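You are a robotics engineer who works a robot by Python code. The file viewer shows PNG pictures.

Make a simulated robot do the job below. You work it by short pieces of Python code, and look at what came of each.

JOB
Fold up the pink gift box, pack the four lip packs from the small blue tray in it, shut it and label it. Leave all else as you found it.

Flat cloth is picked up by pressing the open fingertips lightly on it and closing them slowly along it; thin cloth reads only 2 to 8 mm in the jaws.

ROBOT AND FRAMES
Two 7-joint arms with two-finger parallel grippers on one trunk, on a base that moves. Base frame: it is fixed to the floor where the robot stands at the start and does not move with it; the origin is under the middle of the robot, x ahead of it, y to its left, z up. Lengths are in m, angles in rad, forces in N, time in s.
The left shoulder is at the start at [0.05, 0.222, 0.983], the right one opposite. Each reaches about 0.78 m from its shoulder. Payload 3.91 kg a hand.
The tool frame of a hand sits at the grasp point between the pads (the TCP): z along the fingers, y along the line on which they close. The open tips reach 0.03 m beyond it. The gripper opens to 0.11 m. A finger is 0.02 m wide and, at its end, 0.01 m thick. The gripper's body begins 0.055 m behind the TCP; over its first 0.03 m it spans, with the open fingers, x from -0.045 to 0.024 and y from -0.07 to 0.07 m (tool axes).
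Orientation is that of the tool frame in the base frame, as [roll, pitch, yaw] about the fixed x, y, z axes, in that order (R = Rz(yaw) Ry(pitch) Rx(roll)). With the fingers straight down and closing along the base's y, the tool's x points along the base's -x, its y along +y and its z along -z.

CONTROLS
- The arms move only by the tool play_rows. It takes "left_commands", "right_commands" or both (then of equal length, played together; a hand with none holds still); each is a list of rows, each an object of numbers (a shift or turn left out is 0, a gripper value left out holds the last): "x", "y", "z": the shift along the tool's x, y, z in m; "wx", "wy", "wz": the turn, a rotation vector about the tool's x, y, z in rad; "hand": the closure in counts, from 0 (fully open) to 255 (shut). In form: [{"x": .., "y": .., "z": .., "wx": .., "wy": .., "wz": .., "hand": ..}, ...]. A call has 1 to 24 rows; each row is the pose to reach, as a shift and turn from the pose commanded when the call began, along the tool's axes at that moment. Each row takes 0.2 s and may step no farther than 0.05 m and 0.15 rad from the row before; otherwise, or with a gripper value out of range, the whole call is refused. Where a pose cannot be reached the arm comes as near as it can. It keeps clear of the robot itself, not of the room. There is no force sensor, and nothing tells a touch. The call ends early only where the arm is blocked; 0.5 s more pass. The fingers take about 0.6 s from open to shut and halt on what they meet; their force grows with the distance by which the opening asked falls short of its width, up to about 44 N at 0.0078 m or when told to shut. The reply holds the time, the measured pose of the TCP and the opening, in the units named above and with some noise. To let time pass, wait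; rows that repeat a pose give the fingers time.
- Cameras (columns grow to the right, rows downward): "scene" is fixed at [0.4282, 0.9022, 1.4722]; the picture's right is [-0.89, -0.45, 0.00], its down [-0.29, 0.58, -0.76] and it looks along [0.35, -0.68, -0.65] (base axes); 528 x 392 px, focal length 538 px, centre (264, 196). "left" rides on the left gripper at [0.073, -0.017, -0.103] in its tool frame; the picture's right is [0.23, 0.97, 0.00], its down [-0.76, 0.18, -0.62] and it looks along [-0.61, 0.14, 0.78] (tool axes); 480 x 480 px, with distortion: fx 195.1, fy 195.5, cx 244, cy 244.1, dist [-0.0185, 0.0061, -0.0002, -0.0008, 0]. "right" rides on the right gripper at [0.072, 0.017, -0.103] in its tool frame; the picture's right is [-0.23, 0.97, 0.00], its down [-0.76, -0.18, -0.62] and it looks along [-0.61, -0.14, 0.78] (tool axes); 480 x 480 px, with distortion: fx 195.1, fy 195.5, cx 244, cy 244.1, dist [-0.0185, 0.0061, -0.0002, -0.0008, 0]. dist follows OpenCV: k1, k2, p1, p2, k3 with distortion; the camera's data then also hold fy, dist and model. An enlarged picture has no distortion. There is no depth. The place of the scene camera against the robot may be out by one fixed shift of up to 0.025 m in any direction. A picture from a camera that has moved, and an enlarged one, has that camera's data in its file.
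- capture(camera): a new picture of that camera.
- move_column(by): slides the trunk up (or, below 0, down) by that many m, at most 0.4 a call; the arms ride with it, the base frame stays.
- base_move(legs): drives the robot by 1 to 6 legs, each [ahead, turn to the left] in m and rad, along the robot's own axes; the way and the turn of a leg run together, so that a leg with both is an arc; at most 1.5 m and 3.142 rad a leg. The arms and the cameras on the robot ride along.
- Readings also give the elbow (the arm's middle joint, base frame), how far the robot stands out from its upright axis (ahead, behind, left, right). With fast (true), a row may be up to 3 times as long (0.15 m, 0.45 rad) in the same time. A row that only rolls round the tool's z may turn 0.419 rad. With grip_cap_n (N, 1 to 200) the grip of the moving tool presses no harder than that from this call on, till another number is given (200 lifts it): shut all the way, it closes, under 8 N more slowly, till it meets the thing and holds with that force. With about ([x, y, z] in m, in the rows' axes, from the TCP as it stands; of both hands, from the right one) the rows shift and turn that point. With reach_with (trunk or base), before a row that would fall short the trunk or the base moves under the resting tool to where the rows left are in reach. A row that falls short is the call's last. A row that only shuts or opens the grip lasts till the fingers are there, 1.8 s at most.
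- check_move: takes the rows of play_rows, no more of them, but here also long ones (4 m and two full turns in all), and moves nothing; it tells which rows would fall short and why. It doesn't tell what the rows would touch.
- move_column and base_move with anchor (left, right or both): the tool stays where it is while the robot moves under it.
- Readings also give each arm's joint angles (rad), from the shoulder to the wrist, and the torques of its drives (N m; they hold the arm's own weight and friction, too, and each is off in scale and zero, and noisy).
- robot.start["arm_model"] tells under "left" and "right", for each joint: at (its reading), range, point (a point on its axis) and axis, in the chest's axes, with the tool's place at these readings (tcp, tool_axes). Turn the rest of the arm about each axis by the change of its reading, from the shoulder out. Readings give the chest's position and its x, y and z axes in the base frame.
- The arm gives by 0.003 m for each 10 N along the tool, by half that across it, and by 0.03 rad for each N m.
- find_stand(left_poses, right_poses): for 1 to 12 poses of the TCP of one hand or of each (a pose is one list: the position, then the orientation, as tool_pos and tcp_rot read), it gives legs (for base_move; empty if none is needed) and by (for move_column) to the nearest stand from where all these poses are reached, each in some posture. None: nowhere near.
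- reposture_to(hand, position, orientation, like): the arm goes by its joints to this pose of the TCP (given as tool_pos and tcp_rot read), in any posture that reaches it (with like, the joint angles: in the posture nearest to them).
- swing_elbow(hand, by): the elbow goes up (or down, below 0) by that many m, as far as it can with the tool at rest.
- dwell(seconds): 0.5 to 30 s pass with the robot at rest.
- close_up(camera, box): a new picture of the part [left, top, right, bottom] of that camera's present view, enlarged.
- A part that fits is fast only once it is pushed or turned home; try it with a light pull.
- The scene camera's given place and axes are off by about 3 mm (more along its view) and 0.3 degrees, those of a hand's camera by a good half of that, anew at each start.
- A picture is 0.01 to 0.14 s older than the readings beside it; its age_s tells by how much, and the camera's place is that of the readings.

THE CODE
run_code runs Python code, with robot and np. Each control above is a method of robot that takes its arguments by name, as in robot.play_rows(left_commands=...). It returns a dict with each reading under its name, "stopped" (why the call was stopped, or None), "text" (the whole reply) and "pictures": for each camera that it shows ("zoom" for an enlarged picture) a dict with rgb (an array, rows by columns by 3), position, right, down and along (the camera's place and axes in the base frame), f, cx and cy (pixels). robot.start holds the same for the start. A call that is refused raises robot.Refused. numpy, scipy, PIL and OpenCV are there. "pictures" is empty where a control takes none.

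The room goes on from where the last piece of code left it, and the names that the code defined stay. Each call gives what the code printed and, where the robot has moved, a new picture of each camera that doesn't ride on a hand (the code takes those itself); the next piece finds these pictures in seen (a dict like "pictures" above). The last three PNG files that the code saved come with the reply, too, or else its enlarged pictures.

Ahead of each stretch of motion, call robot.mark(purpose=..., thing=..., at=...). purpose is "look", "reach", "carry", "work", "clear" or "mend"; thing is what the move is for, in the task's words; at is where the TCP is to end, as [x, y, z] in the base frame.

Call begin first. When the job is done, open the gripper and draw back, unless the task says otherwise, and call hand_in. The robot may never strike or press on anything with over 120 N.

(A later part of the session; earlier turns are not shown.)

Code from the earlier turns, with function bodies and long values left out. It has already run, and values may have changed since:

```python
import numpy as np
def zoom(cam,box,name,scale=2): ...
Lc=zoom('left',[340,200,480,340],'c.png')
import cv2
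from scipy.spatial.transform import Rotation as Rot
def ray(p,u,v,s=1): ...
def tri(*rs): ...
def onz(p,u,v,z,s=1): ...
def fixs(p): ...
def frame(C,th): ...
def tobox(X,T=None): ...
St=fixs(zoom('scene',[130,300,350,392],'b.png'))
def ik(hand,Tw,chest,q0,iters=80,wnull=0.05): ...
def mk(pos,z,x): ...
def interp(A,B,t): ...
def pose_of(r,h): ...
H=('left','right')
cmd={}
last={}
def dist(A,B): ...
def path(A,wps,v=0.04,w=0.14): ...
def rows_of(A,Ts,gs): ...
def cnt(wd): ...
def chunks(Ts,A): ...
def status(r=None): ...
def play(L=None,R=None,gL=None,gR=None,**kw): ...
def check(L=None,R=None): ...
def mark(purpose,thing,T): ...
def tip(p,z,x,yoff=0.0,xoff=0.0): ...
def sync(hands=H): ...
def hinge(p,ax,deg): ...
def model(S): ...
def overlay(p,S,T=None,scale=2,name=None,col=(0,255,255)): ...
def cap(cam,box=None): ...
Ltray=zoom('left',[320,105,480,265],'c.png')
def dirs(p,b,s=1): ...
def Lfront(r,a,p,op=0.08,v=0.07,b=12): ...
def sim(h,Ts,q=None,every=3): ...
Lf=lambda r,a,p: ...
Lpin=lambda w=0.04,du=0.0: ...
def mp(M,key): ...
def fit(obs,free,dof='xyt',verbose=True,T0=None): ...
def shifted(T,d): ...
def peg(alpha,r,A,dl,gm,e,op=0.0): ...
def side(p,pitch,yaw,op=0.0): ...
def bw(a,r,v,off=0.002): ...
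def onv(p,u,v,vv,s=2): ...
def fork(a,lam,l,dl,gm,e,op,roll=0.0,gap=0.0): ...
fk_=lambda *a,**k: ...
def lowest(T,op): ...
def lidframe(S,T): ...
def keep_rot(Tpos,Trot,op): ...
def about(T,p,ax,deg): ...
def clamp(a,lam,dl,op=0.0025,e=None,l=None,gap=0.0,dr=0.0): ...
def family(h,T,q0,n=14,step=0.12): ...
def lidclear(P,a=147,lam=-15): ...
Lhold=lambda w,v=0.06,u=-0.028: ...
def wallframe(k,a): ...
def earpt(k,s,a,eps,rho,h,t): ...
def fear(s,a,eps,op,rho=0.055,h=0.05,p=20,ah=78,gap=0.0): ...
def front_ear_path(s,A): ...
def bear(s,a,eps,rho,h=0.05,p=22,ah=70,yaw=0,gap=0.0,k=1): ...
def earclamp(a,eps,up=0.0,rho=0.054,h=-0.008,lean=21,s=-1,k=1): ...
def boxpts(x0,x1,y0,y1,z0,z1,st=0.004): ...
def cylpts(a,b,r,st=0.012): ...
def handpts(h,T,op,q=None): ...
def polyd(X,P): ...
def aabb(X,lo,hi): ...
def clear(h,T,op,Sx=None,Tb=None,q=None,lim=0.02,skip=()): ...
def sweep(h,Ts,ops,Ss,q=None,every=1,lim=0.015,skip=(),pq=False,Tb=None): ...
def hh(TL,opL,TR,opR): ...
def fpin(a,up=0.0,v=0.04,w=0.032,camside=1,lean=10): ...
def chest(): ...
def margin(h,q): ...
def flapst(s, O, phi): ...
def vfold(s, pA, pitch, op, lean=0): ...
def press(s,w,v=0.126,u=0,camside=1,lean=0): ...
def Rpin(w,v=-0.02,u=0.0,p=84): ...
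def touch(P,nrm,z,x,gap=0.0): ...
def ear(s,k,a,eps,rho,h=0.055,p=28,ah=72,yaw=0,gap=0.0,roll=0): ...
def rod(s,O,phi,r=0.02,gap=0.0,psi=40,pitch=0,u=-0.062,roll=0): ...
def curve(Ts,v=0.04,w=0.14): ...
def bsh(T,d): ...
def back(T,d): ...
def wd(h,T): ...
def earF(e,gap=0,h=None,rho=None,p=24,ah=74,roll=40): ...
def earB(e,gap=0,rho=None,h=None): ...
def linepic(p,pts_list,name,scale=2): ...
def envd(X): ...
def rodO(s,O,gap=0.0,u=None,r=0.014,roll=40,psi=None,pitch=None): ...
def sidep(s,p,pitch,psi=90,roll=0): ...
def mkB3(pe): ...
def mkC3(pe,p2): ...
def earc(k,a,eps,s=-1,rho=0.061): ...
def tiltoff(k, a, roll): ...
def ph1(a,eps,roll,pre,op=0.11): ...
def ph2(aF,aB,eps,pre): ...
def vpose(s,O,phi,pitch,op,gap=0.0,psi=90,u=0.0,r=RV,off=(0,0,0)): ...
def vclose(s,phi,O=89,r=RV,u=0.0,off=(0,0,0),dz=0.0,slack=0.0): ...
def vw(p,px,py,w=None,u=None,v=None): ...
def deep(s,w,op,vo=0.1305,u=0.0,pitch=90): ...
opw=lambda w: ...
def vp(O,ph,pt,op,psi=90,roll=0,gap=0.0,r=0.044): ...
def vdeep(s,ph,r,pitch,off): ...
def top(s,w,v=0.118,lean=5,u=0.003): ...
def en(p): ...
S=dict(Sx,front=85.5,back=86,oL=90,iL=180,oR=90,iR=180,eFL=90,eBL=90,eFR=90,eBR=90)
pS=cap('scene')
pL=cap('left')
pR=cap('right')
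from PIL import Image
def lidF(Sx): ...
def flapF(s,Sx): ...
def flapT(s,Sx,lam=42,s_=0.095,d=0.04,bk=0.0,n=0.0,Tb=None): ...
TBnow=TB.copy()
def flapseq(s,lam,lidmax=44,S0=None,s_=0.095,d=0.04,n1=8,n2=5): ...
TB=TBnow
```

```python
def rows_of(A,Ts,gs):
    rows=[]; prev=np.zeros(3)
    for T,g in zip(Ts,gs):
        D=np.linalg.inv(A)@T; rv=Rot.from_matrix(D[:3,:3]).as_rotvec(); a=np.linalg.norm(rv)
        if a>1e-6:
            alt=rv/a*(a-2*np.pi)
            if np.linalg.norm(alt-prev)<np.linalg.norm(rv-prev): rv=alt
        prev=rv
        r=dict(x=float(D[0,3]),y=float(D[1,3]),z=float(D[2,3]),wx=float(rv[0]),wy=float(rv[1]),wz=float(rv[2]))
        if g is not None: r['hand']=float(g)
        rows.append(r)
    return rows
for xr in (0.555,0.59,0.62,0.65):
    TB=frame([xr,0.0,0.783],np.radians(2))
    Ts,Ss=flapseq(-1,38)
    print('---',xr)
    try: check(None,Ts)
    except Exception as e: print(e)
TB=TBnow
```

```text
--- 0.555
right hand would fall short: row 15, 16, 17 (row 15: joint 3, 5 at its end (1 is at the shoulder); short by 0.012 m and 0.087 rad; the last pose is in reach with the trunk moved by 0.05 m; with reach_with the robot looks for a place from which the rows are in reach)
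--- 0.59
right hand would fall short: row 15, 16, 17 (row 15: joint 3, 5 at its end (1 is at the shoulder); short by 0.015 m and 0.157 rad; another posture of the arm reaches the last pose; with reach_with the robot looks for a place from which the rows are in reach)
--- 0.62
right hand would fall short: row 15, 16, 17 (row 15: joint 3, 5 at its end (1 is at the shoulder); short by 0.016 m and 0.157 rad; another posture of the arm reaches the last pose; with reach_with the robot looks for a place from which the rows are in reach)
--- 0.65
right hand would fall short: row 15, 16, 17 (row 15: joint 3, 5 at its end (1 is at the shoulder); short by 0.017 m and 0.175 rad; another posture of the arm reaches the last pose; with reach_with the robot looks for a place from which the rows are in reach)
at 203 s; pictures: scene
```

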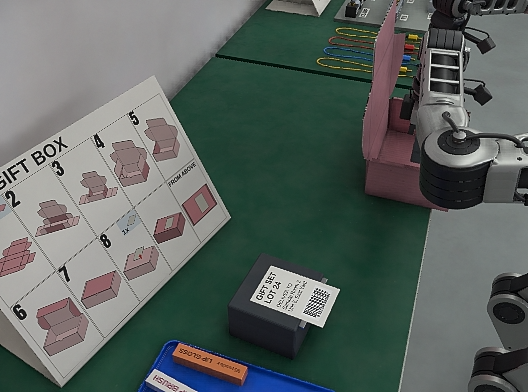

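```python
import io,contextlib
def chk(L=None,R=None):
    with contextlib.redirect_stdout(io.StringIO()): r=check(L,R)
    return r['text'][:150]
for xr,dz in ((0.555,0),(0.59,0),(0.62,0),(0.59,0.06)):
  for lam,s_ in ((22,0.115),(28,0.11)):
    TB=frame([xr,0.0,0.783-dz],np.radians(2))
    Ts,Ss=flapseq(-1,lam,46,s_=s_)
    q=np.array(last['r']['right_joint angles'])
    for T in path(cmd['right'],Ts[:-2]): q,err,P=ik('right',T,chest(),q,25)
    print('---',xr,dz,lam,chk(None,Ts),np.round(q,2),np.round(P[3],2))
TB=frame([0.59,0.0,0.783],np.radians(2))
for lam,s_ in ((22,0.115),(28,0.11)):
  for s,h in ((-1,'right'),(1,'left')):
    Ts,Ss=flapseq(s,lam,46,s_=s_); w={}
    for T,Sx in zip(Ts,Ss):
        for k,d in clear(h,T,0.02,Sx,None,None,0.035,('dL','dR')).items(): w[k]=min(w.get(k,1),round(d*1000))if False else min(w.get(k,999),round(d*1000))
    print(lam,h,w)
TB=TBnow
```

```text
--- 0.555 0 22 right hand would fall short: row 16, 17 (row 16: joint 4, 5 at its end (1 is at the shoulder); short by 0.031 m and 0.0 rad; the last pose is in reach [ 1.84  0.42 -2.33  2.5  -2.85  1.72  2.38] [ 0.45 -0.33  1.18]
--- 0.555 0 28 right hand would fall short: row 16, 17 (row 16: joint 4, 5 at its end (1 is at the shoulder); short by 0.02 m and 0.0 rad; the last pose is in reach  [ 1.93  0.17 -2.53  2.48 -2.85  1.78  2.68] [ 0.46 -0.26  1.21]
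--- 0.59 0 22 right hand would fall short: row 17 (row 17: joint 4, 5 at its end (1 is at the shoulder); short by 0.031 m and 0.0 rad; the last pose is in reach wit [ 1.83  0.49 -2.29  2.41 -2.85  1.59  2.27] [ 0.44 -0.35  1.18]
--- 0.59 0 28 right hand would fall short: row 17 (row 17: joint 4, 5 at its end (1 is at the shoulder); short by 0.021 m and 0.0 rad; the last pose is in reach wit [ 1.98  0.21 -2.55  2.38 -2.85  1.64  2.64] [ 0.46 -0.27  1.22]
--- 0.62 0 22 right hand would fall short: row 17 (row 17: joint 4 at its end (1 is at the shoulder); short by 0.004 m and 0.0 rad; the last pose is in reach with t [ 1.8   0.54 -2.24  2.32 -2.85  1.5   2.18] [ 0.44 -0.36  1.17]
--- 0.62 0 28 every row is in reach [ 1.98  0.25 -2.54  2.29 -2.85  1.53  2.58] [ 0.45 -0.29  1.22]
--- 0.59 0.06 22 right hand would fall short: row 15 (row 15: joint 3, 5 at its end (1 is at the shoulder); short by 0.005 m and 0.035 rad; another posture of the arm  [ 1.86  0.19 -2.56  2.29 -2.85  1.56  2.65] [ 0.47 -0.27  1.19]
--- 0.59 0.06 28 right hand would fall short: row 15, 16, 17 (row 15: joint 3, 5 at its end (1 is at the shoulder); short by 0.018 m and 0.175 rad; another posture of  [ 1.81  0.1  -2.56  2.25 -2.85  1.68  2.75] [ 0.47 -0.24  1.18]
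22 right {'f+:lid': 32, 'f-:lid': 29, 'cam:tuck': 24}
22 left {'f+:lid': 29, 'f-:lid': 32, 'cam:tuck': 24}
28 right {'f+:lid': 33, 'f-:lid': 30, 'cam:tuck': 29}
28 left {'f+:lid': 30, 'f-:lid': 33, 'cam:tuck': 29}
at 203 s; pictures: scene
```

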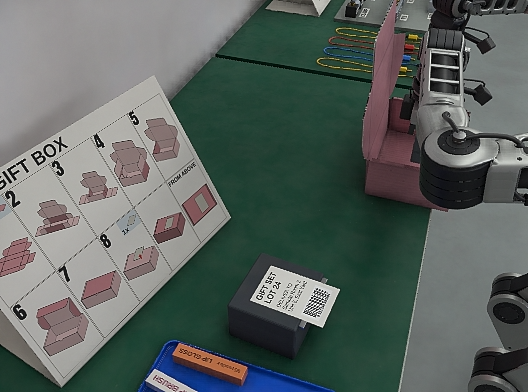

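```python
print(Ltray['rgb'].shape,St['rgb'].shape,Ltray['position'],St['position'],pS['position'],Lc['rgb'].shape)
sl=700/Ltray['rgb'].shape[0]; ss=700/St['rgb'].shape[0]
St2=St if np.linalg.norm(St['position']-pS['position'])<1e-3 else fixs(St)
for n,a,b in [('g far R',(224,549),(157,491)),('g far L',(259,555),(135,541)),('g near L',(372,388),(359,641)),('g near R',(337,387),(373,592)),('b far R',(278,574),(81,601)),('b far L',(309,579),(51,641))]:
    X,e=tri(ray(Ltray,*a,sl),ray(St2,*b,ss)); print(n,np.round(X,4),np.round(np.array(e)*1000,1))
Image.fromarray(cv2.resize(Lc['rgb'],(960,960),interpolation=cv2.INTER_CUBIC)).save('a.png')
Image.fromarray(cv2.resize(Ltray['rgb'],(960,960),interpolation=cv2.INTER_CUBIC)).save('b.png')
zoom('scene',[110,300,350,392],'c.png',2);
```

```text
(480, 480, 3) (392, 528, 3) [0.5483 0.1363 1.229 ] [0.4319 0.9001 1.4869] [0.4319 0.9001 1.4869] (480, 480, 3)
g far R [0.769  0.545  0.7954] [7.2 7.2]
g far L [0.7647 0.566  0.7982] [5.5 5.5]
g near L [0.666  0.5616 0.7939] [17.5 17.5]
g near R [0.6709 0.5434 0.7928] [18.1 18.1]
b far R [0.7733 0.5906 0.7939] [2.1 2.1]
b far L [0.7708 0.609  0.7978] [2.6 2.6]
at 203 s; pictures: a.png, b.png, c.png
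```

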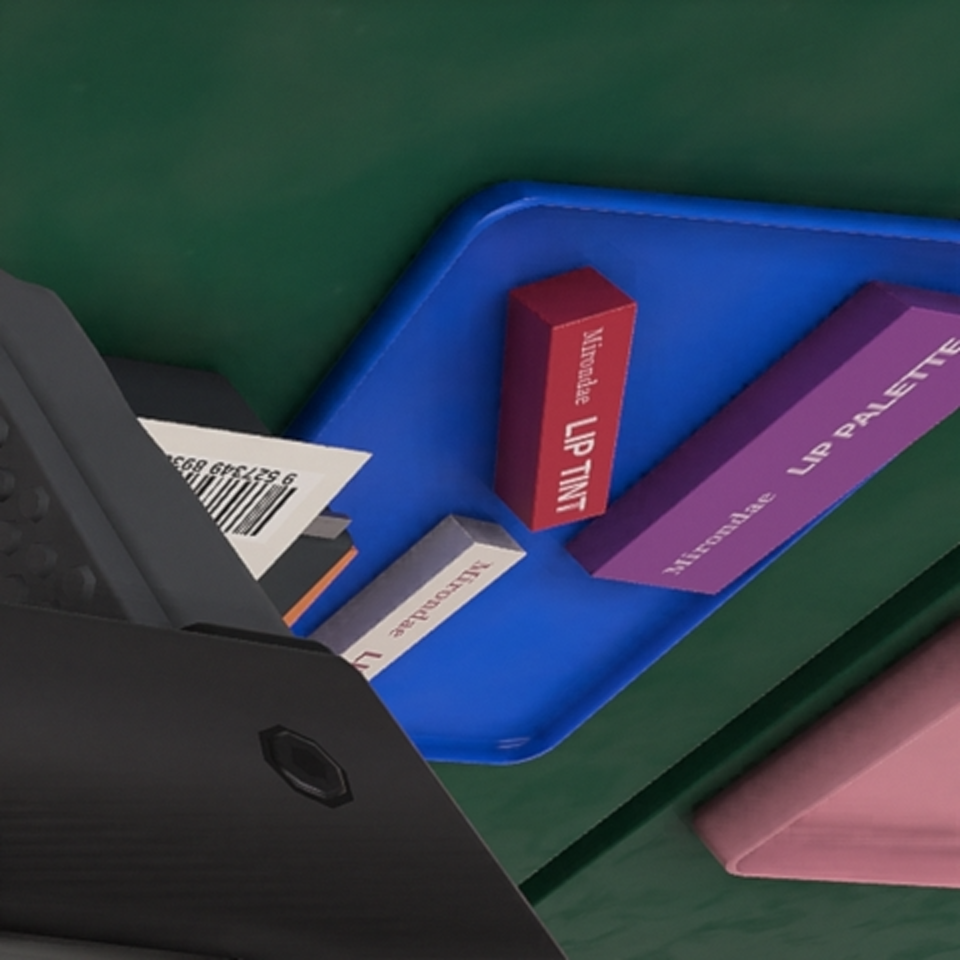

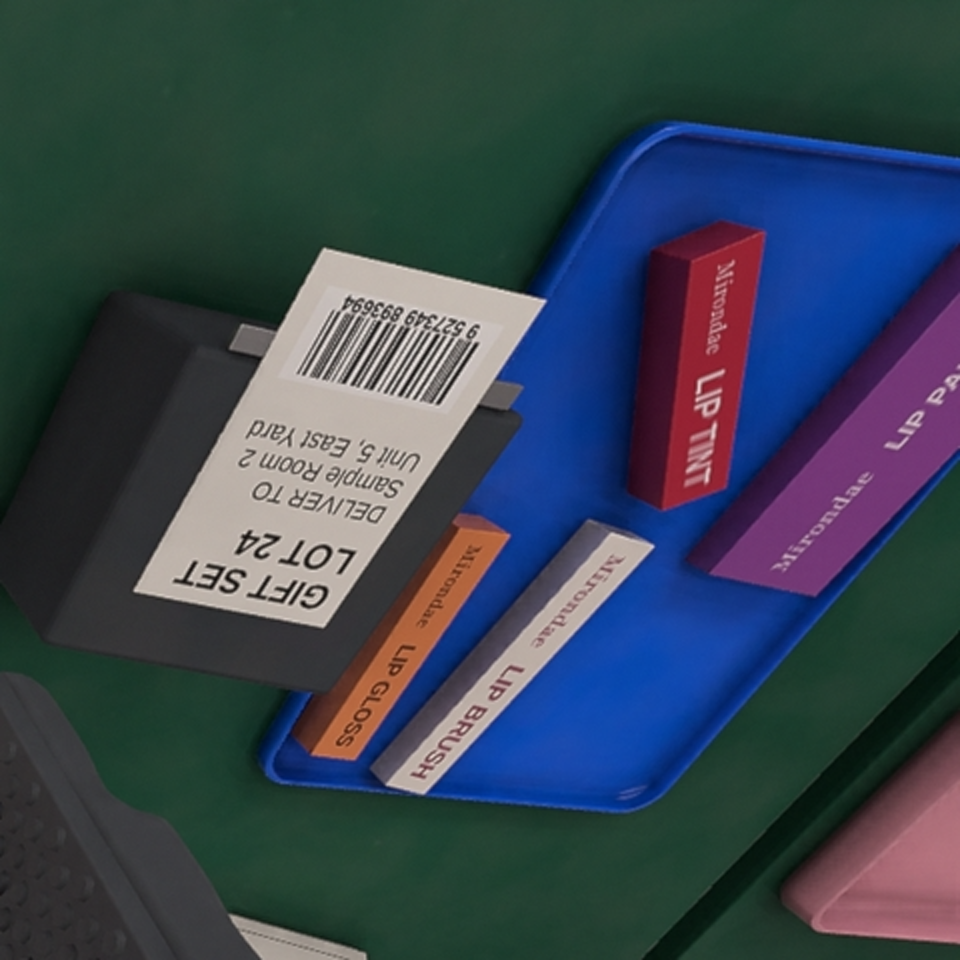

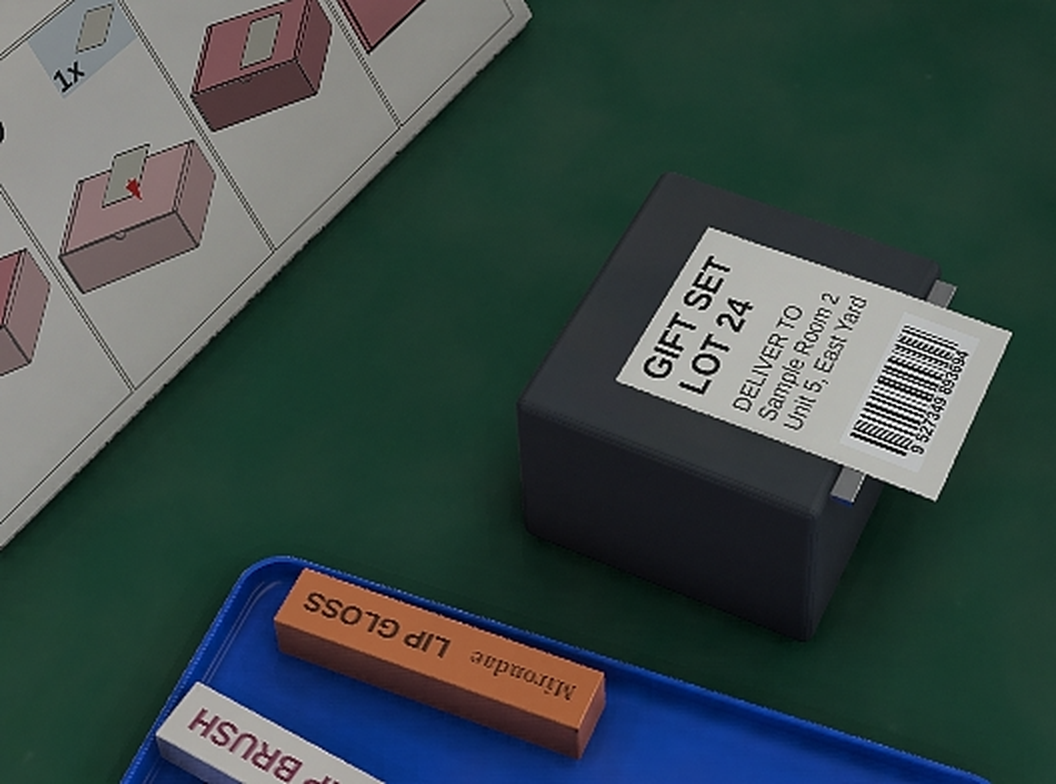

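```python
Zs=fixs(zoom('scene',[110,300,350,392],'c.png',2))
def T_(n,*obs):
    X,e=tri(*[ray(p,u,v,2) for p,u,v in obs]); print(n,np.round(X,4),np.round(np.array(e)*1000,1)); return X
G=[T_('g far R',(Ltray,311,754),(Zs,305,569)),T_('g far L',(Ltray,355,760),(Zs,274,618)),T_('g near L',(Ltray,510,535),(Zs,580,726)),T_('g near R',(Ltray,467,529),(Zs,605,674))]
T_('b far R',(Ltray,388,787),(Zs,199,682));T_('b far L',(Ltray,425,795),(Zs,157,731))
T_('b near R',(Ltray,614,532),(Lc,474,543));T_('b near L',(Ltray,654,545),(Lc,526,553))
T_('t near R',(Ltray,690,260),(Lc,553,326));T_('t near L',(Ltray,766,231),(Lc,636,303));T_('t far R',(Ltray,664,510),(Lc,534,532));T_('t far L',(Ltray,726,487),(Lc,606,513))
T_('p far R',(Ltray,707,574),(Lc,591,575));T_('p far L',(Ltray,817,597),(Lc,717,595))
print('p near R',onz(Lc,914,305,0.80,2),'bottom',onz(Lc,872,281,0.784,2), 'p far R bottom',onz(Lc,567,548,0.784,2))
print('g bottom',onz(Zs,579,758,0.784,2),onz(Zs,276,650,0.784,2))
print('rim',[np.round(onz(Zs,u,v,0.795,2),4) for u,v in ((295,557),(640,672),(900,760),(240,575),(130,770))])
print(Lc['position'])
```

```text
g far R [0.7576 0.5379 0.8017] [0.3 0.3]
g far L [0.7557 0.5588 0.8023] [0.2 0.2]
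g near L [0.6466 0.5475 0.8021] [0.7 0.7]
g near R [0.648  0.5281 0.8033] [0.7 0.7]
b far R [0.7667 0.5876 0.7982] [1. 1.]
b far L [0.7677 0.6082 0.7979] [0.3 0.3]
b near R [0.6383 0.5932 0.7957] [0.3 0.3]
b near L [0.6391 0.6149 0.795 ] [0.4 0.4]
t near R [0.548  0.538  0.7987] [0.6 0.6]
t near L [0.5348 0.5547 0.7992] [0.2 0.2]
t far R [0.6249 0.6007 0.8005] [0.3 0.3]
t far L [0.6116 0.6169 0.8002] [0.5 0.5]
p far R [0.645  0.6483 0.7937] [0.6 0.6]
p far L [0.6429 0.6999 0.7948] [0.4 0.4]
p near R [0.5165 0.6335 0.8   ] bottom [0.5188 0.6389 0.784 ] p far R bottom [0.6425 0.6451 0.784 ]
g bottom [0.6464 0.5484 0.784 ] [0.7565 0.5597 0.784 ]
rim [array([0.7662, 0.5319, 0.795 ]), array([0.64  , 0.5177, 0.795 ]), array([0.5514, 0.5082, 0.795 ]), array([0.7788, 0.5464, 0.795 ]), array([0.7682, 0.6221, 0.795 ])]
[0.388  0.1357 1.0988]
at 203 s; pictures: c.png
```

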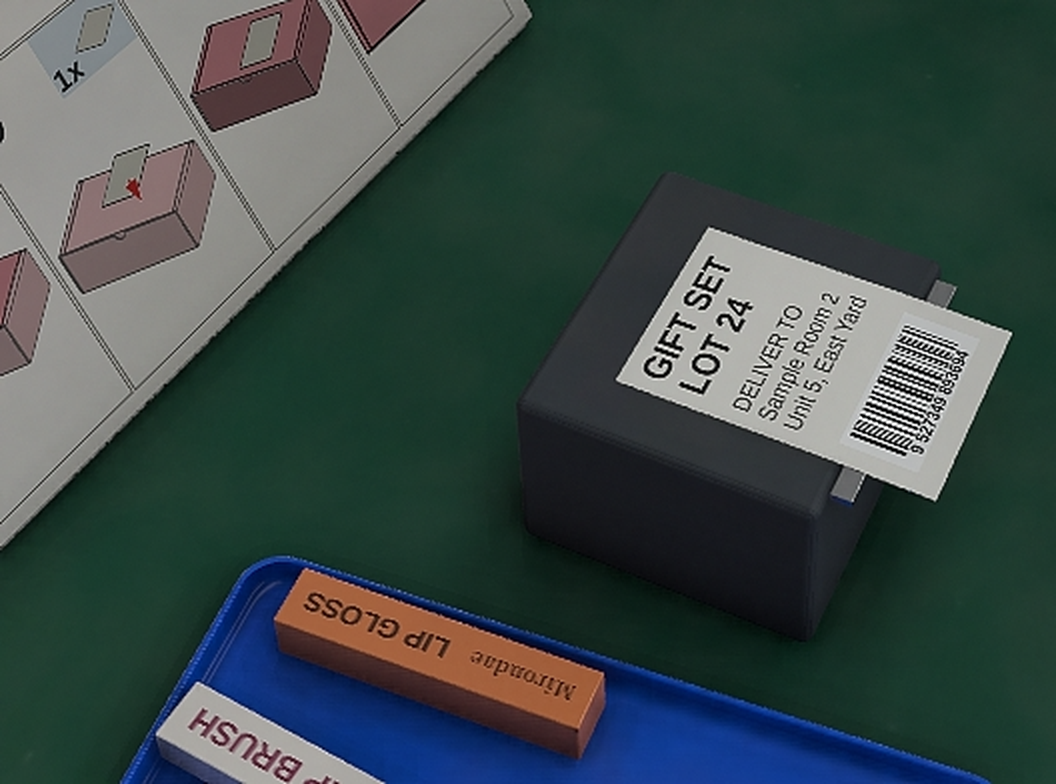

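```python
TB=TBnow.copy()
G1=deep(1,0.058,0.0095)
P1=[interp(cmd['left'],deep(1,0.096,0.0095),0.5),deep(1,0.096,0.0095),deep(1,0.075,0.0095),G1]
sweep('left',P1,[0.012,0.032,0.032,0.032],S,lim=0.012)
TBrel=frame([0.62,0.0,0.783],np.radians(3))
n=12; ts=(1-np.cos(np.linspace(0,np.pi,n+1)[1:]))/2
Tbs=[interp(TB,TBrel,t) for t in ts]; PL=[T@np.linalg.inv(TB)@G1 for T in Tbs]
A=flapT(-1,S,28,0.11,0.04,bk=0.065,Tb=TBrel)
mid=interp(cmd['right'],A,0.5); mid[:3,3]+=[-0.045,-0.015,0.03]
PR=curve([cmd['right'],mid,A],0.035,0.14); print(len(PR))
w={}
for i,T in enumerate(PR):
    for k,d in clear('right',T,0.03,S,Tbs[min(i,n-1)],None,0.04).items(): w[k]=min(w.get(k,(999,0)),(round(d*1000),i))
print(w); sim('right',PR,every=20); sim('left',P1+PL,every=20)
print(chk(P1+PL,[cmd['right']]*4+PR))
TB=TBrel
pl=lambda v,w=0.011,u=0.008,p=14: tip([u,v,w],[np.sin(np.radians(p)),0,-np.cos(np.radians(p))],[1,0,0])
for v,w_ in ((-0.078,0.012),(-0.078,0.13),(-0.039,0.004),(0.055,0.004)):
    print(v,round(hh(pl(v,w_),0.03,A,0.03),3),{k:round(d*1000) for k,d in clear('left',pl(v,w_),0.03 if v<0 else 0.06,S,None,None,0.03).items()},round(wd('left',pl(v,w_)),3))
TB=TBnow.copy()
```

```text
left 4 rows; q min [ 1.44  0.38 -1.62  1.71 -1.7   1.49 -1.69] max [ 1.47  0.4  -1.48  1.73 -1.66  1.64 -1.68] end [ 1.45  0.39 -1.62  1.71 -1.7   1.49 -1.69]
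    {}
14
{'f+:dR': (35, 12), 'f-:dR': (39, 13)}
right 0 [ 1.37  0.79 -1.29  1.75 -1.67  1.75 -2.2 ] [0. 0.] elbow [ 0.4  -0.42  1.08]
right 13 [ 1.83  0.52 -1.74  0.84 -0.92  1.54 -1.09] [0. 0.] elbow [ 0.44 -0.35  1.19]
left 0 [ 1.44  0.38 -1.48  1.72 -1.69  1.64 -1.68] [0. 0.] elbow [0.46 0.32 1.09]
left 15 [ 1.52  0.53 -1.7   1.54 -1.61  1.41 -2.08] [0. 0.] elbow [0.45 0.36 1.11]
every row is in reach
-0.078 0.088 {'f+:table': 12, 'f+:floor': 10, 'f+:eFR': 12, 'f+:eBR': 12, 'f+:oR': 15, 'f+:iR': 9, 'f-:table': 12, 'f-:floor': 10, 'body:eFR': 9, 'body:eBR': 29, 'body:oR': 5, 'body:iR': 5, 'cam:lid': 15} 0.514
-0.078 0.071 {'cam:tuck': 24} 0.501
-0.039 0.116 {'f+:table': 4, 'f+:floor': 2, 'f-:table': 4, 'f-:floor': 2, 'body:eFR': 25, 'body:oR': 28, 'body:iR': 22, 'cam:lid': 15} 0.492
0.055 0.195 {'f+:table': 4, 'f+:floor': 2, 'f-:table': 4, 'f-:floor': 2, 'f-:eFL': 20, 'f-:eBL': 20, 'f-:oL': 23, 'f-:iL': 17, 'body:eFL': 9, 'body:eBL': 23, 'body:oL': 12, 'body:iL': 6, 'cam:lid': 15, 'cam:dL': 25} 0.445
at 203 s; pictures: scene
```

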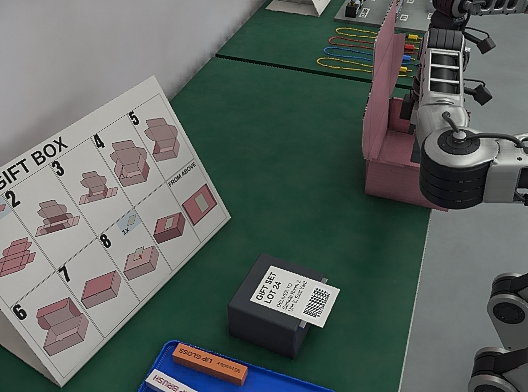

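```python
mark('reach','pink gift box',G1)
play(L=P1+[G1],gL={0:0.032,4:0.0},grip_cap_n=20)
status()
pL=cap('left'); overlay(pL,None,name='l.png');
```

```text
left tcp(box) [-0.0005  0.1244  0.0868] err mm [-0.5 -1.4 -1.2] rot err 0.001 grip 0.0087 q [ 1.33  0.39 -1.47  1.72 -1.79  1.61 -1.71] elbow [0.4544, 0.3174, 1.0555]
right tcp(box) [-0.0003 -0.1193  0.1334] err mm [-1.2  1.3 -1.6] rot err 0.008 grip 0.0 q [ 1.29  0.77 -1.26  1.78 -1.77  1.76 -2.3 ] elbow [0.3982, -0.4132, 1.0633]
t 205.7 chest [0.1295, 0.0006, 1.1229] stopped None
at 206 s; pictures: scene, l.png
```

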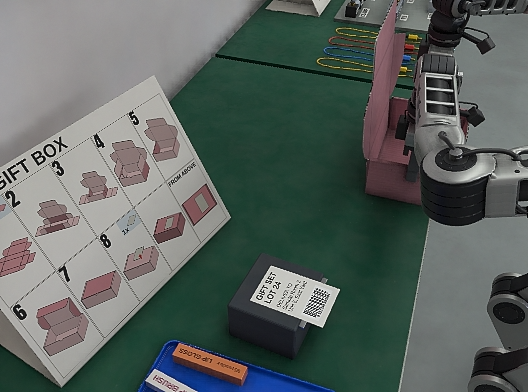

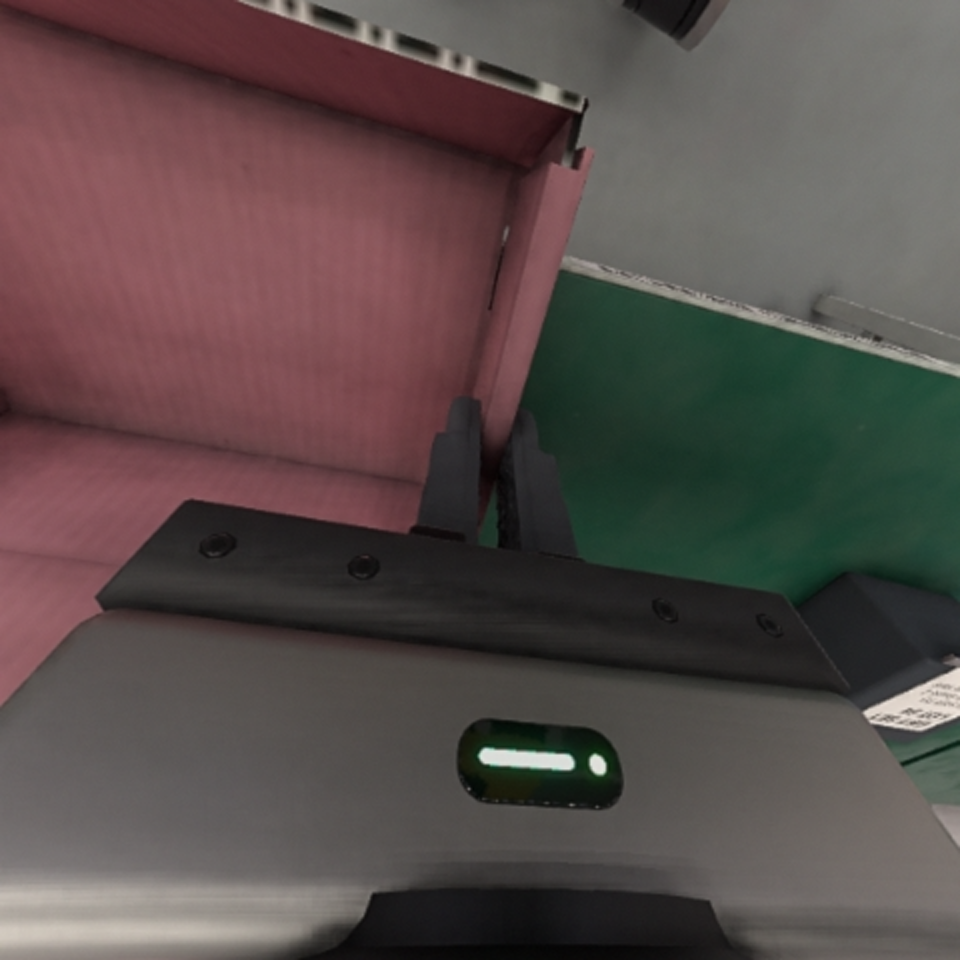

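```python
def baseT(r):
    x,y,t=r['robot x, y, heading']; return frame([x,y,0],t)
B0=baseT(last['r']); Gm0=pose_of(last['r'],'left')
mark('carry','pink gift box',shifted(cmd['left'],[0.08,0,0]))
r=robot.base_move(legs=[[0.08,0.0]]); last['r']=r; print(r['text'])
D=baseT(r)@np.linalg.inv(B0)
for h in H: cmd[h]=D@cmd[h]
TB=D@TB; status()
pL=cap('left'); pR=cap('right'); overlay(pL,S,name='l.png'); overlay(pR,S,name='r.png'); overlay(cap('scene'),S,name='s.png');
```

```text
time_s: 207.0
left_tool_pos: [0.6281, 0.0431, 0.8713]
left_tcp_rot: [-3.141, 0.001, -3.023]
left_grip_width: 0.0086
left_joint angles: [1.326, 0.391, -1.471, 1.717, -1.794, 1.606, -1.709]
left_joint torques: [9.93, -0.73, 6.92, 2.08, 0.12, 0.03, 0.03]
left_elbow: [0.5342, 0.3146, 1.0538]
right_tool_pos: [0.6581, -0.1994, 0.9142]
right_tcp_rot: [-3.102, -0.004, -3.017]
right_grip_width: 0.0
right_joint angles: [1.29, 0.768, -1.257, 1.784, -1.77, 1.756, -2.302]
right_joint torques: [15.99, 1.41, 4.66, 2.0, -0.1, -0.03, 0.1]
right_elbow: [0.4802, -0.4146, 1.0674]
trunk travel left (down, up): [-0.364, 0.119]
robot x, y, heading: [0.2083, -0.0013, -0.001]
stands out: [0.495, 0.293, 0.374, 0.484]
chest position: [0.2088, 0.0007, 1.1209]
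chest axes: [[1.0, -0.0028, -0.0001], [0.0028, 1.0, 0.0], [0.0001, 0.0, 1.0]]
left tcp(box) [-0.0005  0.1269  0.0883] err mm [-0.5  1.1  0.3] rot err 0.001 grip 0.0086 q [ 1.33  0.39 -1.47  1.72 -1.79  1.61 -1.71] elbow [0.5342, 0.3146, 1.0538]
right tcp(box) [ 0.0005 -0.1175  0.1312] err mm [-0.4  3.1 -3.8] rot err 0.006 grip 0.0 q [ 1.29  0.77 -1.26  1.78 -1.77  1.76 -2.3 ] elbow [0.4802, -0.4146, 1.0674]
t 207.0 chest [0.2088, 0.0007, 1.1209] stopped None
at 207 s; pictures: scene, l.png, r.png, s.png
```

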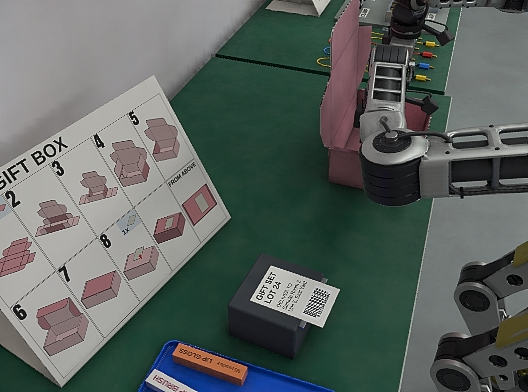

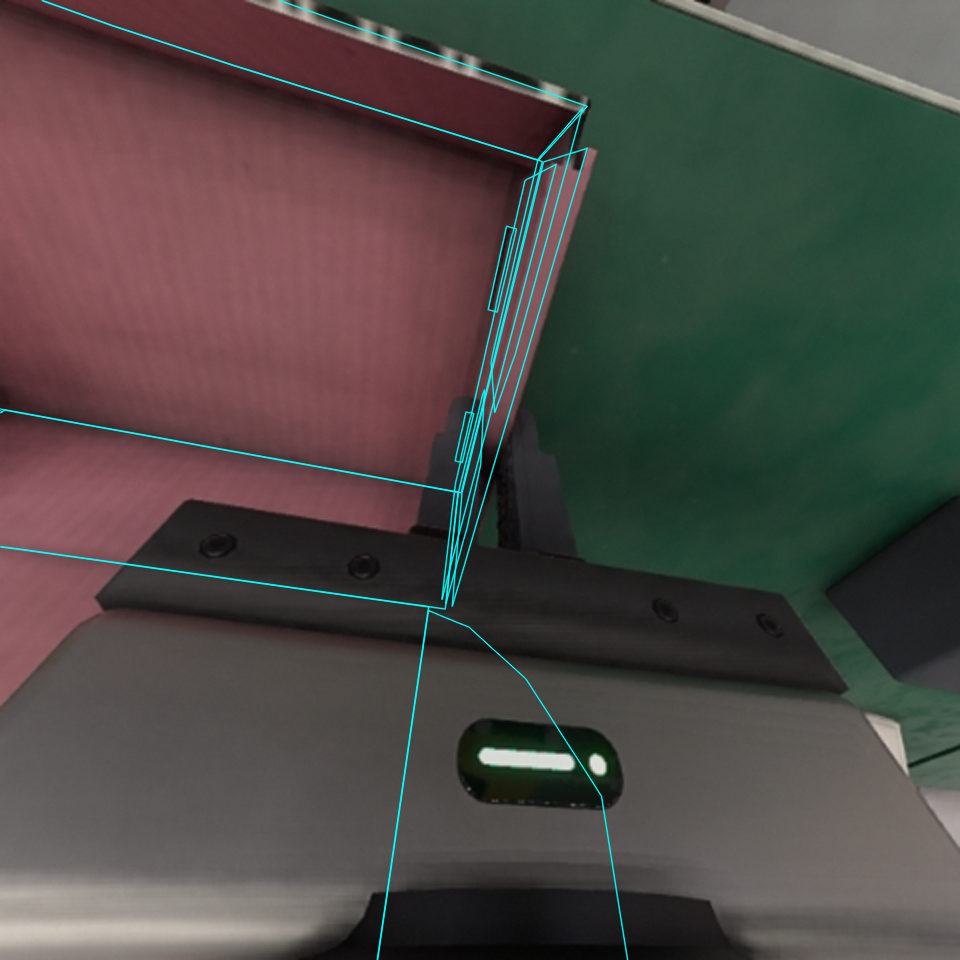

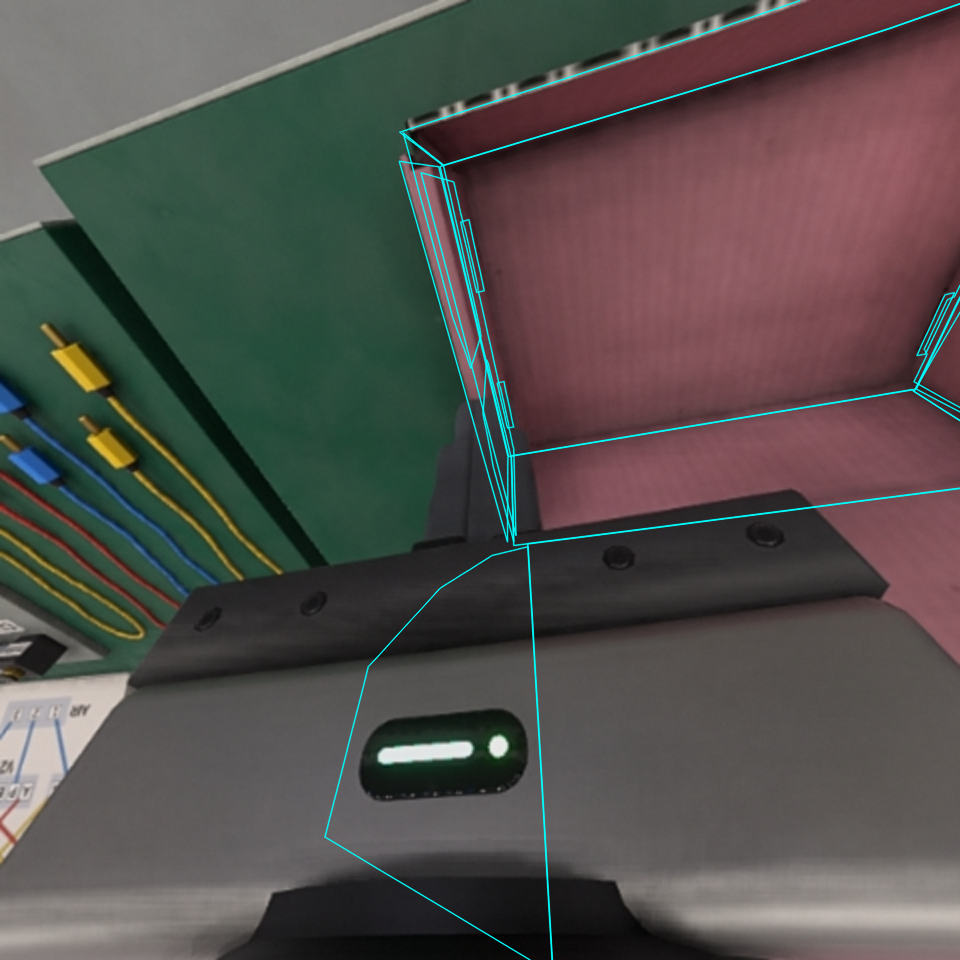

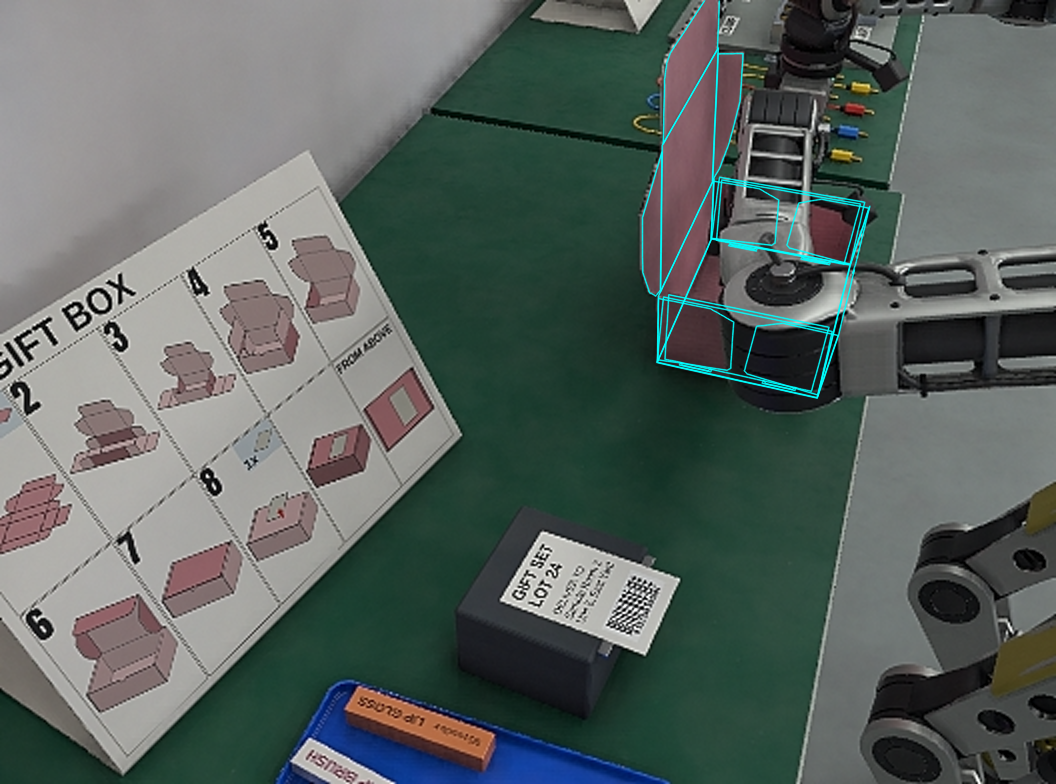

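```python
rs=[robot.capture(camera='left') for _ in range(6)]
print([k for k in rs[0].keys()][:30])
if 'left_tool_pos' in rs[0]:
    for h in H:
        m=np.mean([x[h+'_tool_pos'] for x in rs],0); print(h,np.round((m-cmd[h][:3,3])*1000,1),np.round(np.std([x[h+'_tool_pos'] for x in rs],0)*1000,1))
print(np.round([x['pictures']['left']['position'] for x in rs],4))
Tc=cmd['left']; print(Tc[:3,3]+Tc[:3,:3]@[0.073,-0.017,-0.103])
```

```text
['stopped', 'text', 'taken', 'pictures']
[[0.5579 0.0173 0.9748]
 [0.5579 0.0173 0.9748]
 [0.5579 0.0173 0.9748]
 [0.5579 0.0173 0.9748]
 [0.5579 0.0173 0.9748]
 [0.5579 0.0173 0.9748]]
[0.5582 0.0165 0.974 ]
at 207 s; pictures: none, as the robot has not moved
```

```python
for h in H: cmd[h]=shifted(cmd[h],[0,0.001,0])
TB=shifted(TB,[0,0.001,0])
TBn=frame([0.70,0.0,0.783],np.radians(3))
A=flapT(-1,S,26,0.112,0.04,bk=0.055,Tb=TBn)
mid=interp(cmd['right'],A,0.5); mid[:3,3]+=[-0.045,-0.015,0.03]
PR=curve([cmd['right'],mid,A],0.035,0.14)
n=10; ts=(1-np.cos(np.linspace(0,np.pi,n+1)[1:]))/2
Tbs=[interp(TB,TBn,t) for t in ts]; PL=[T@np.linalg.inv(TB)@cmd['left'] for T in Tbs]
w={}
for i,T in enumerate(PR):
    for k,d in clear('right',T,0.03,S,Tbs[min(i,n-1)],None,0.04).items(): w[k]=min(w.get(k,(999,0)),(round(d*1000),i))
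print(len(PR),w); c=chk(PL,PR); print(c)
if 'every row' in c and min([v[0] for v in w.values()]+[99])>15:
    mark('carry','pink gift box',PL[-1])
    play(L=PL,R=PR,gR={4:0.03}); TB=TBn.copy(); status()
    pL=cap('left'); pR=cap('right'); overlay(pL,S,name='l.png'); overlay(pR,S,name='r.png'); overlay(cap('scene'),S,name='s.png')
```

```text
14 {'f+:dR': (28, 12), 'f-:dR': (33, 13)}
every row is in reach
left tcp(box) [-0.0012  0.1254  0.0891] err mm [-1.2 -0.3  1.1] rot err 0.002 grip 0.0086 q [ 1.35  0.54 -1.45  1.55 -1.76  1.57 -2.09] elbow [0.5205, 0.358, 1.0678]
right tcp(box) [ 0.0853 -0.1928  0.2683] err mm [-2.4  1.1 -2.4] rot err 0.009 grip 0.0302 q [ 1.61  0.48 -1.2   0.86 -1.39  1.72 -0.97] elbow [0.5325, -0.3453, 1.1396]
t 210.6 chest [0.2101, -0.0003, 1.1214] stopped None
at 211 s; pictures: scene, l.png, r.png, s.png
```

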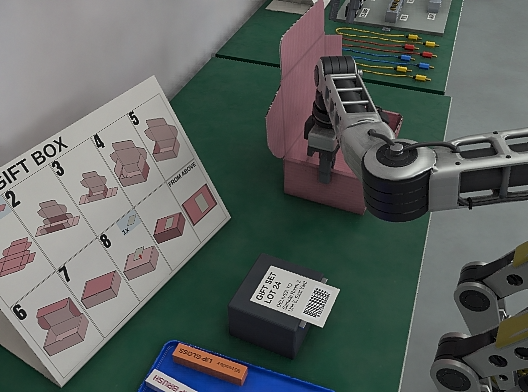

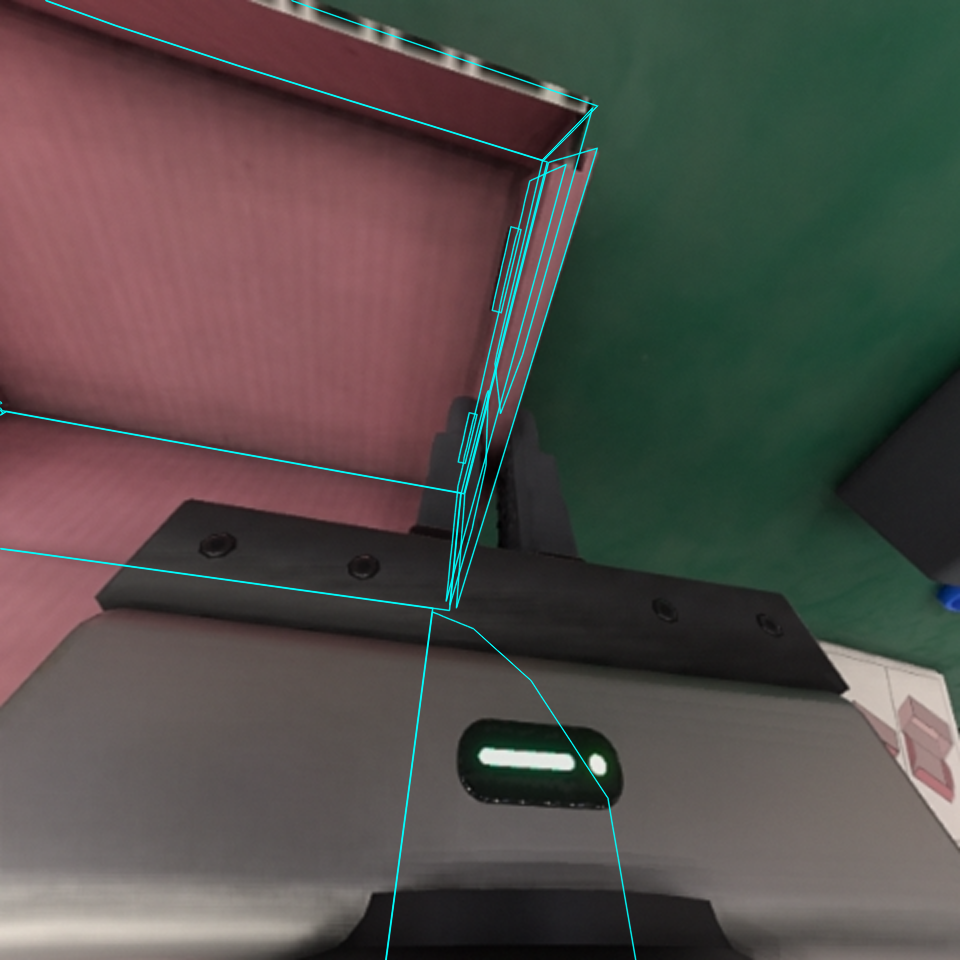

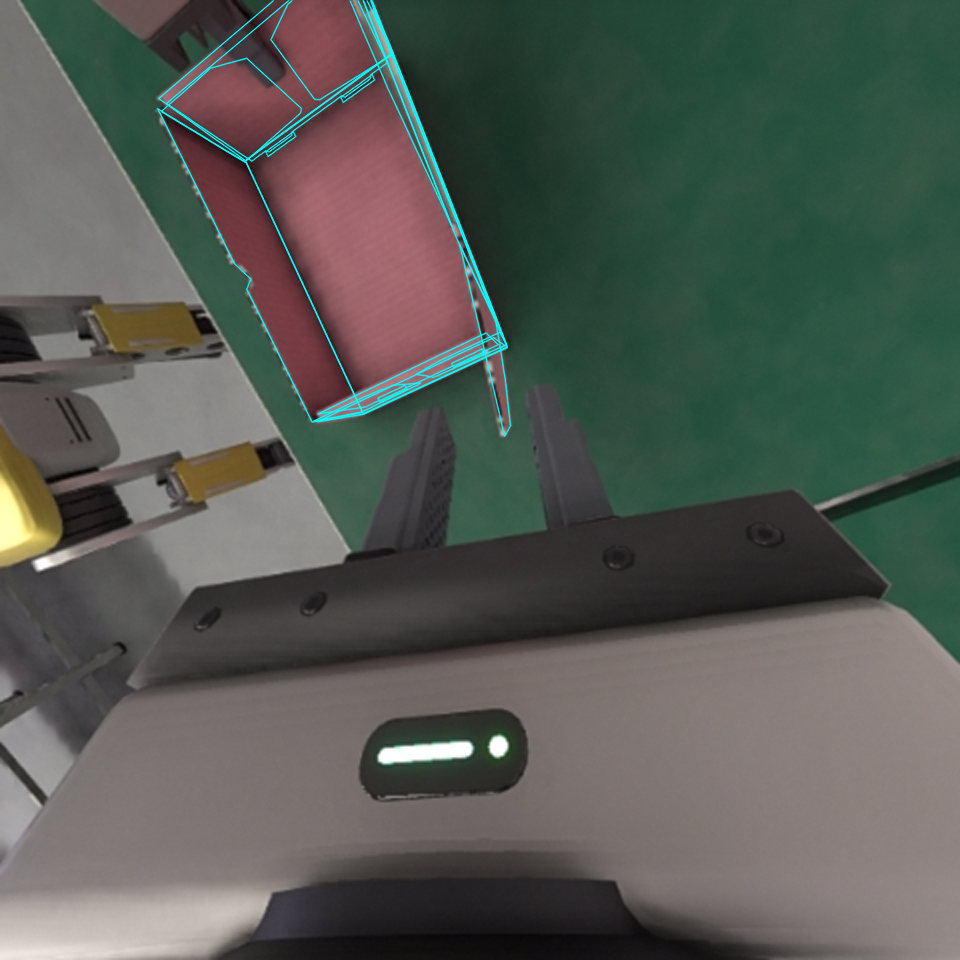

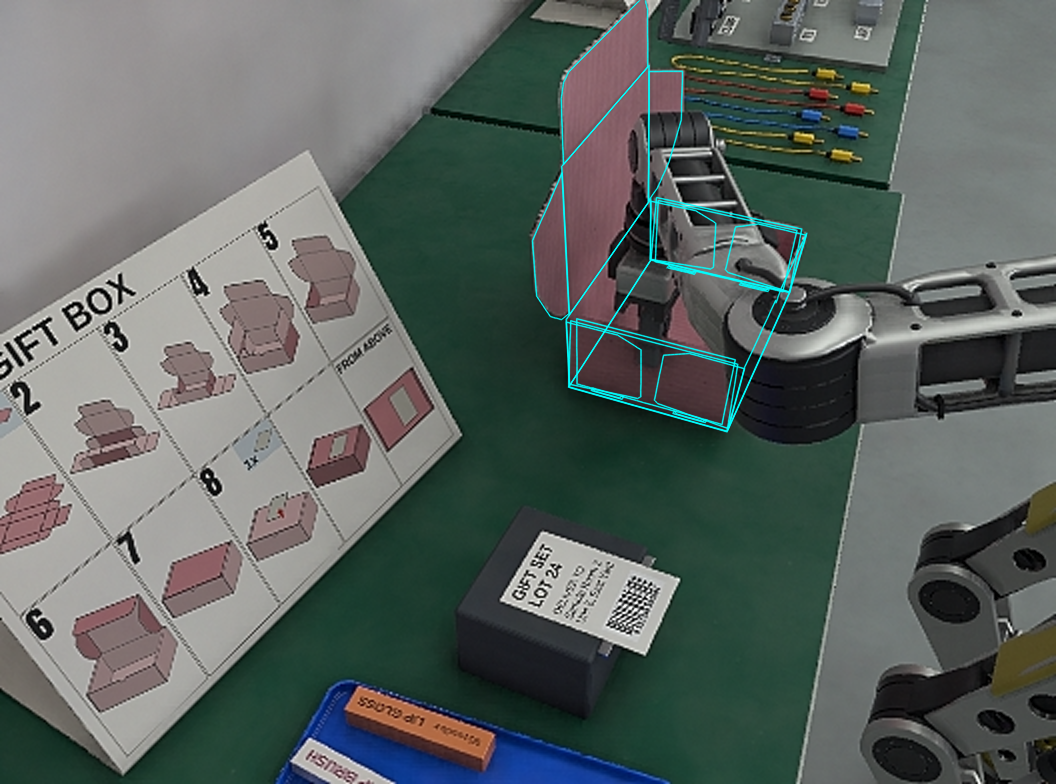

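```python
PK={'gloss':dict(c=[0.702,0.543],yaw=5.5,L=0.11,W=0.02,H=0.02),'brush':dict(c=[0.703,0.599],yaw=-2,L=0.13,W=0.02,H=0.015),
    'tint':dict(c=[0.579,0.576],yaw=39,L=0.10,W=0.022,H=0.022),'palette':dict(c=[0.58,0.665],yaw=4,L=0.13,W=0.05,H=0.015)}
def vp(p,yaw,pitch=14):
    y=np.radians(yaw); pt=np.radians(pitch); e=np.array([np.cos(y),np.sin(y),0]); z=np.sin(pt)*e+[0,0,-np.cos(pt)]
    return mk(np.array(p,float)-0.03*z,z,e)
def grab(n,z,du=0.0,pitch=14):
    k=PK[n]; y=np.radians(k['yaw']); return vp([k['c'][0]+du*np.cos(y),k['c'][1]+du*np.sin(y),z],k['yaw'],pitch)
c0=cmd['left']; tp=c0[:3,3]+0.03*c0[:3,2]
A=grab('brush',0.855)
W=[c0,shifted(c0,[0,0,0.025]),vp(tp+[0,0.012,0.058],188,0),vp([0.68,0.27,0.905],245,0),vp([0.685,0.44,0.905],305,6),vp([0.70,0.565,0.89],346,12),A]
P=[c0]+curve(W,[0.025,0.03,0.04,0.04,0.04,0.03],0.14)
sweep('left',P,[0.03]*len(P),S,lim=0.025); c=chk(P); print(c)
```

```text
left 25 rows; q min [ 1.37  0.54 -1.81  0.89 -1.74  1.16 -2.09] max [ 1.74  1.24 -1.48  1.68 -1.33  1.6  -0.38] end [ 1.57  1.2  -1.81  0.89 -1.33  1.16 -0.38]
    {'f+:eBL': (np.float64(14.8), 0), 'f+:eFL': (np.float64(14.8), 0), 'f+:iL': (np.float64(17.7), 0), 'f+:oL': (np.float64(12.2), 0), 'f-:eBL': (np.float64(15.3), 0), 'f-:eFL': (np.float64(15.3), 0), 'f-:iL': (np.float64(12.3), 0), 'f-:oL': (np.float64(17.8), 0)}
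every row is in reach
at 211 s; pictures: scene
```

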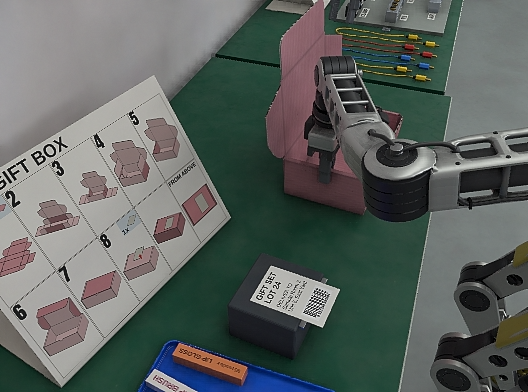

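```python
W=[c0,vp(tp+[0,0.001,0.028],186,0),vp(tp+[0,0.012,0.058],194,0),vp([0.68,0.27,0.905],245,0),vp([0.685,0.44,0.905],305,6),vp([0.70,0.565,0.89],346,12),A]
P=[c0]+curve(W,[0.028,0.035,0.045,0.045,0.045,0.035],0.145); print(len(P))
sweep('left',P,[0.03]*len(P),S,lim=0.025); c=chk(P); print(c)
if 'every row' in c and len(P)<=24:
    mark('reach','lip brush pack',A)
    play(L=P,gL={0:0.032,6:0.042}); status()
    pL=cap('left'); overlay(pL,None,name='l.png'); pR=cap('right'); overlay(pR,S,name='r.png')
    Z1=zoom('left',[100,60,380,340],'z.png',2)
```

```text
23
left 23 rows; q min [ 1.37  0.54 -1.79  0.89 -1.74  1.17 -2.09] max [ 1.72  1.24 -1.48  1.68 -1.34  1.61 -0.38] end [ 1.56  1.2  -1.79  0.89 -1.34  1.17 -0.38]
    {'f+:eBL': (np.float64(14.8), 0), 'f+:eFL': (np.float64(14.8), 0), 'f+:iL': (np.float64(17.7), 0), 'f+:oL': (np.float64(12.2), 0), 'f-:eBL': (np.float64(15.3), 0), 'f-:eFL': (np.float64(15.3), 0), 'f-:iL': (np.float64(10.9), 1), 'f-:oL': (np.float64(16.4), 1)}
every row is in reach
left tcp(box) [0.0256 0.5984 0.102 ] err mm [-1.6 -0.3  0.9] rot err 0.002 grip 0.0416 q [ 1.21  1.2  -1.19  0.9  -1.61  1.3  -0.37] elbow [0.3797, 0.4918, 1.0864]
right tcp(box) [ 0.0852 -0.1929  0.2683] err mm [-2.5  1.  -2.4] rot err 0.01 grip 0.0302 q [ 1.61  0.48 -1.2   0.86 -1.39  1.72 -0.97] elbow [0.5324, -0.3466, 1.1396]
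t 215.9 chest [0.21, -0.0004, 1.1215] stopped None
at 216 s; pictures: scene, l.png, r.png, z.png
```

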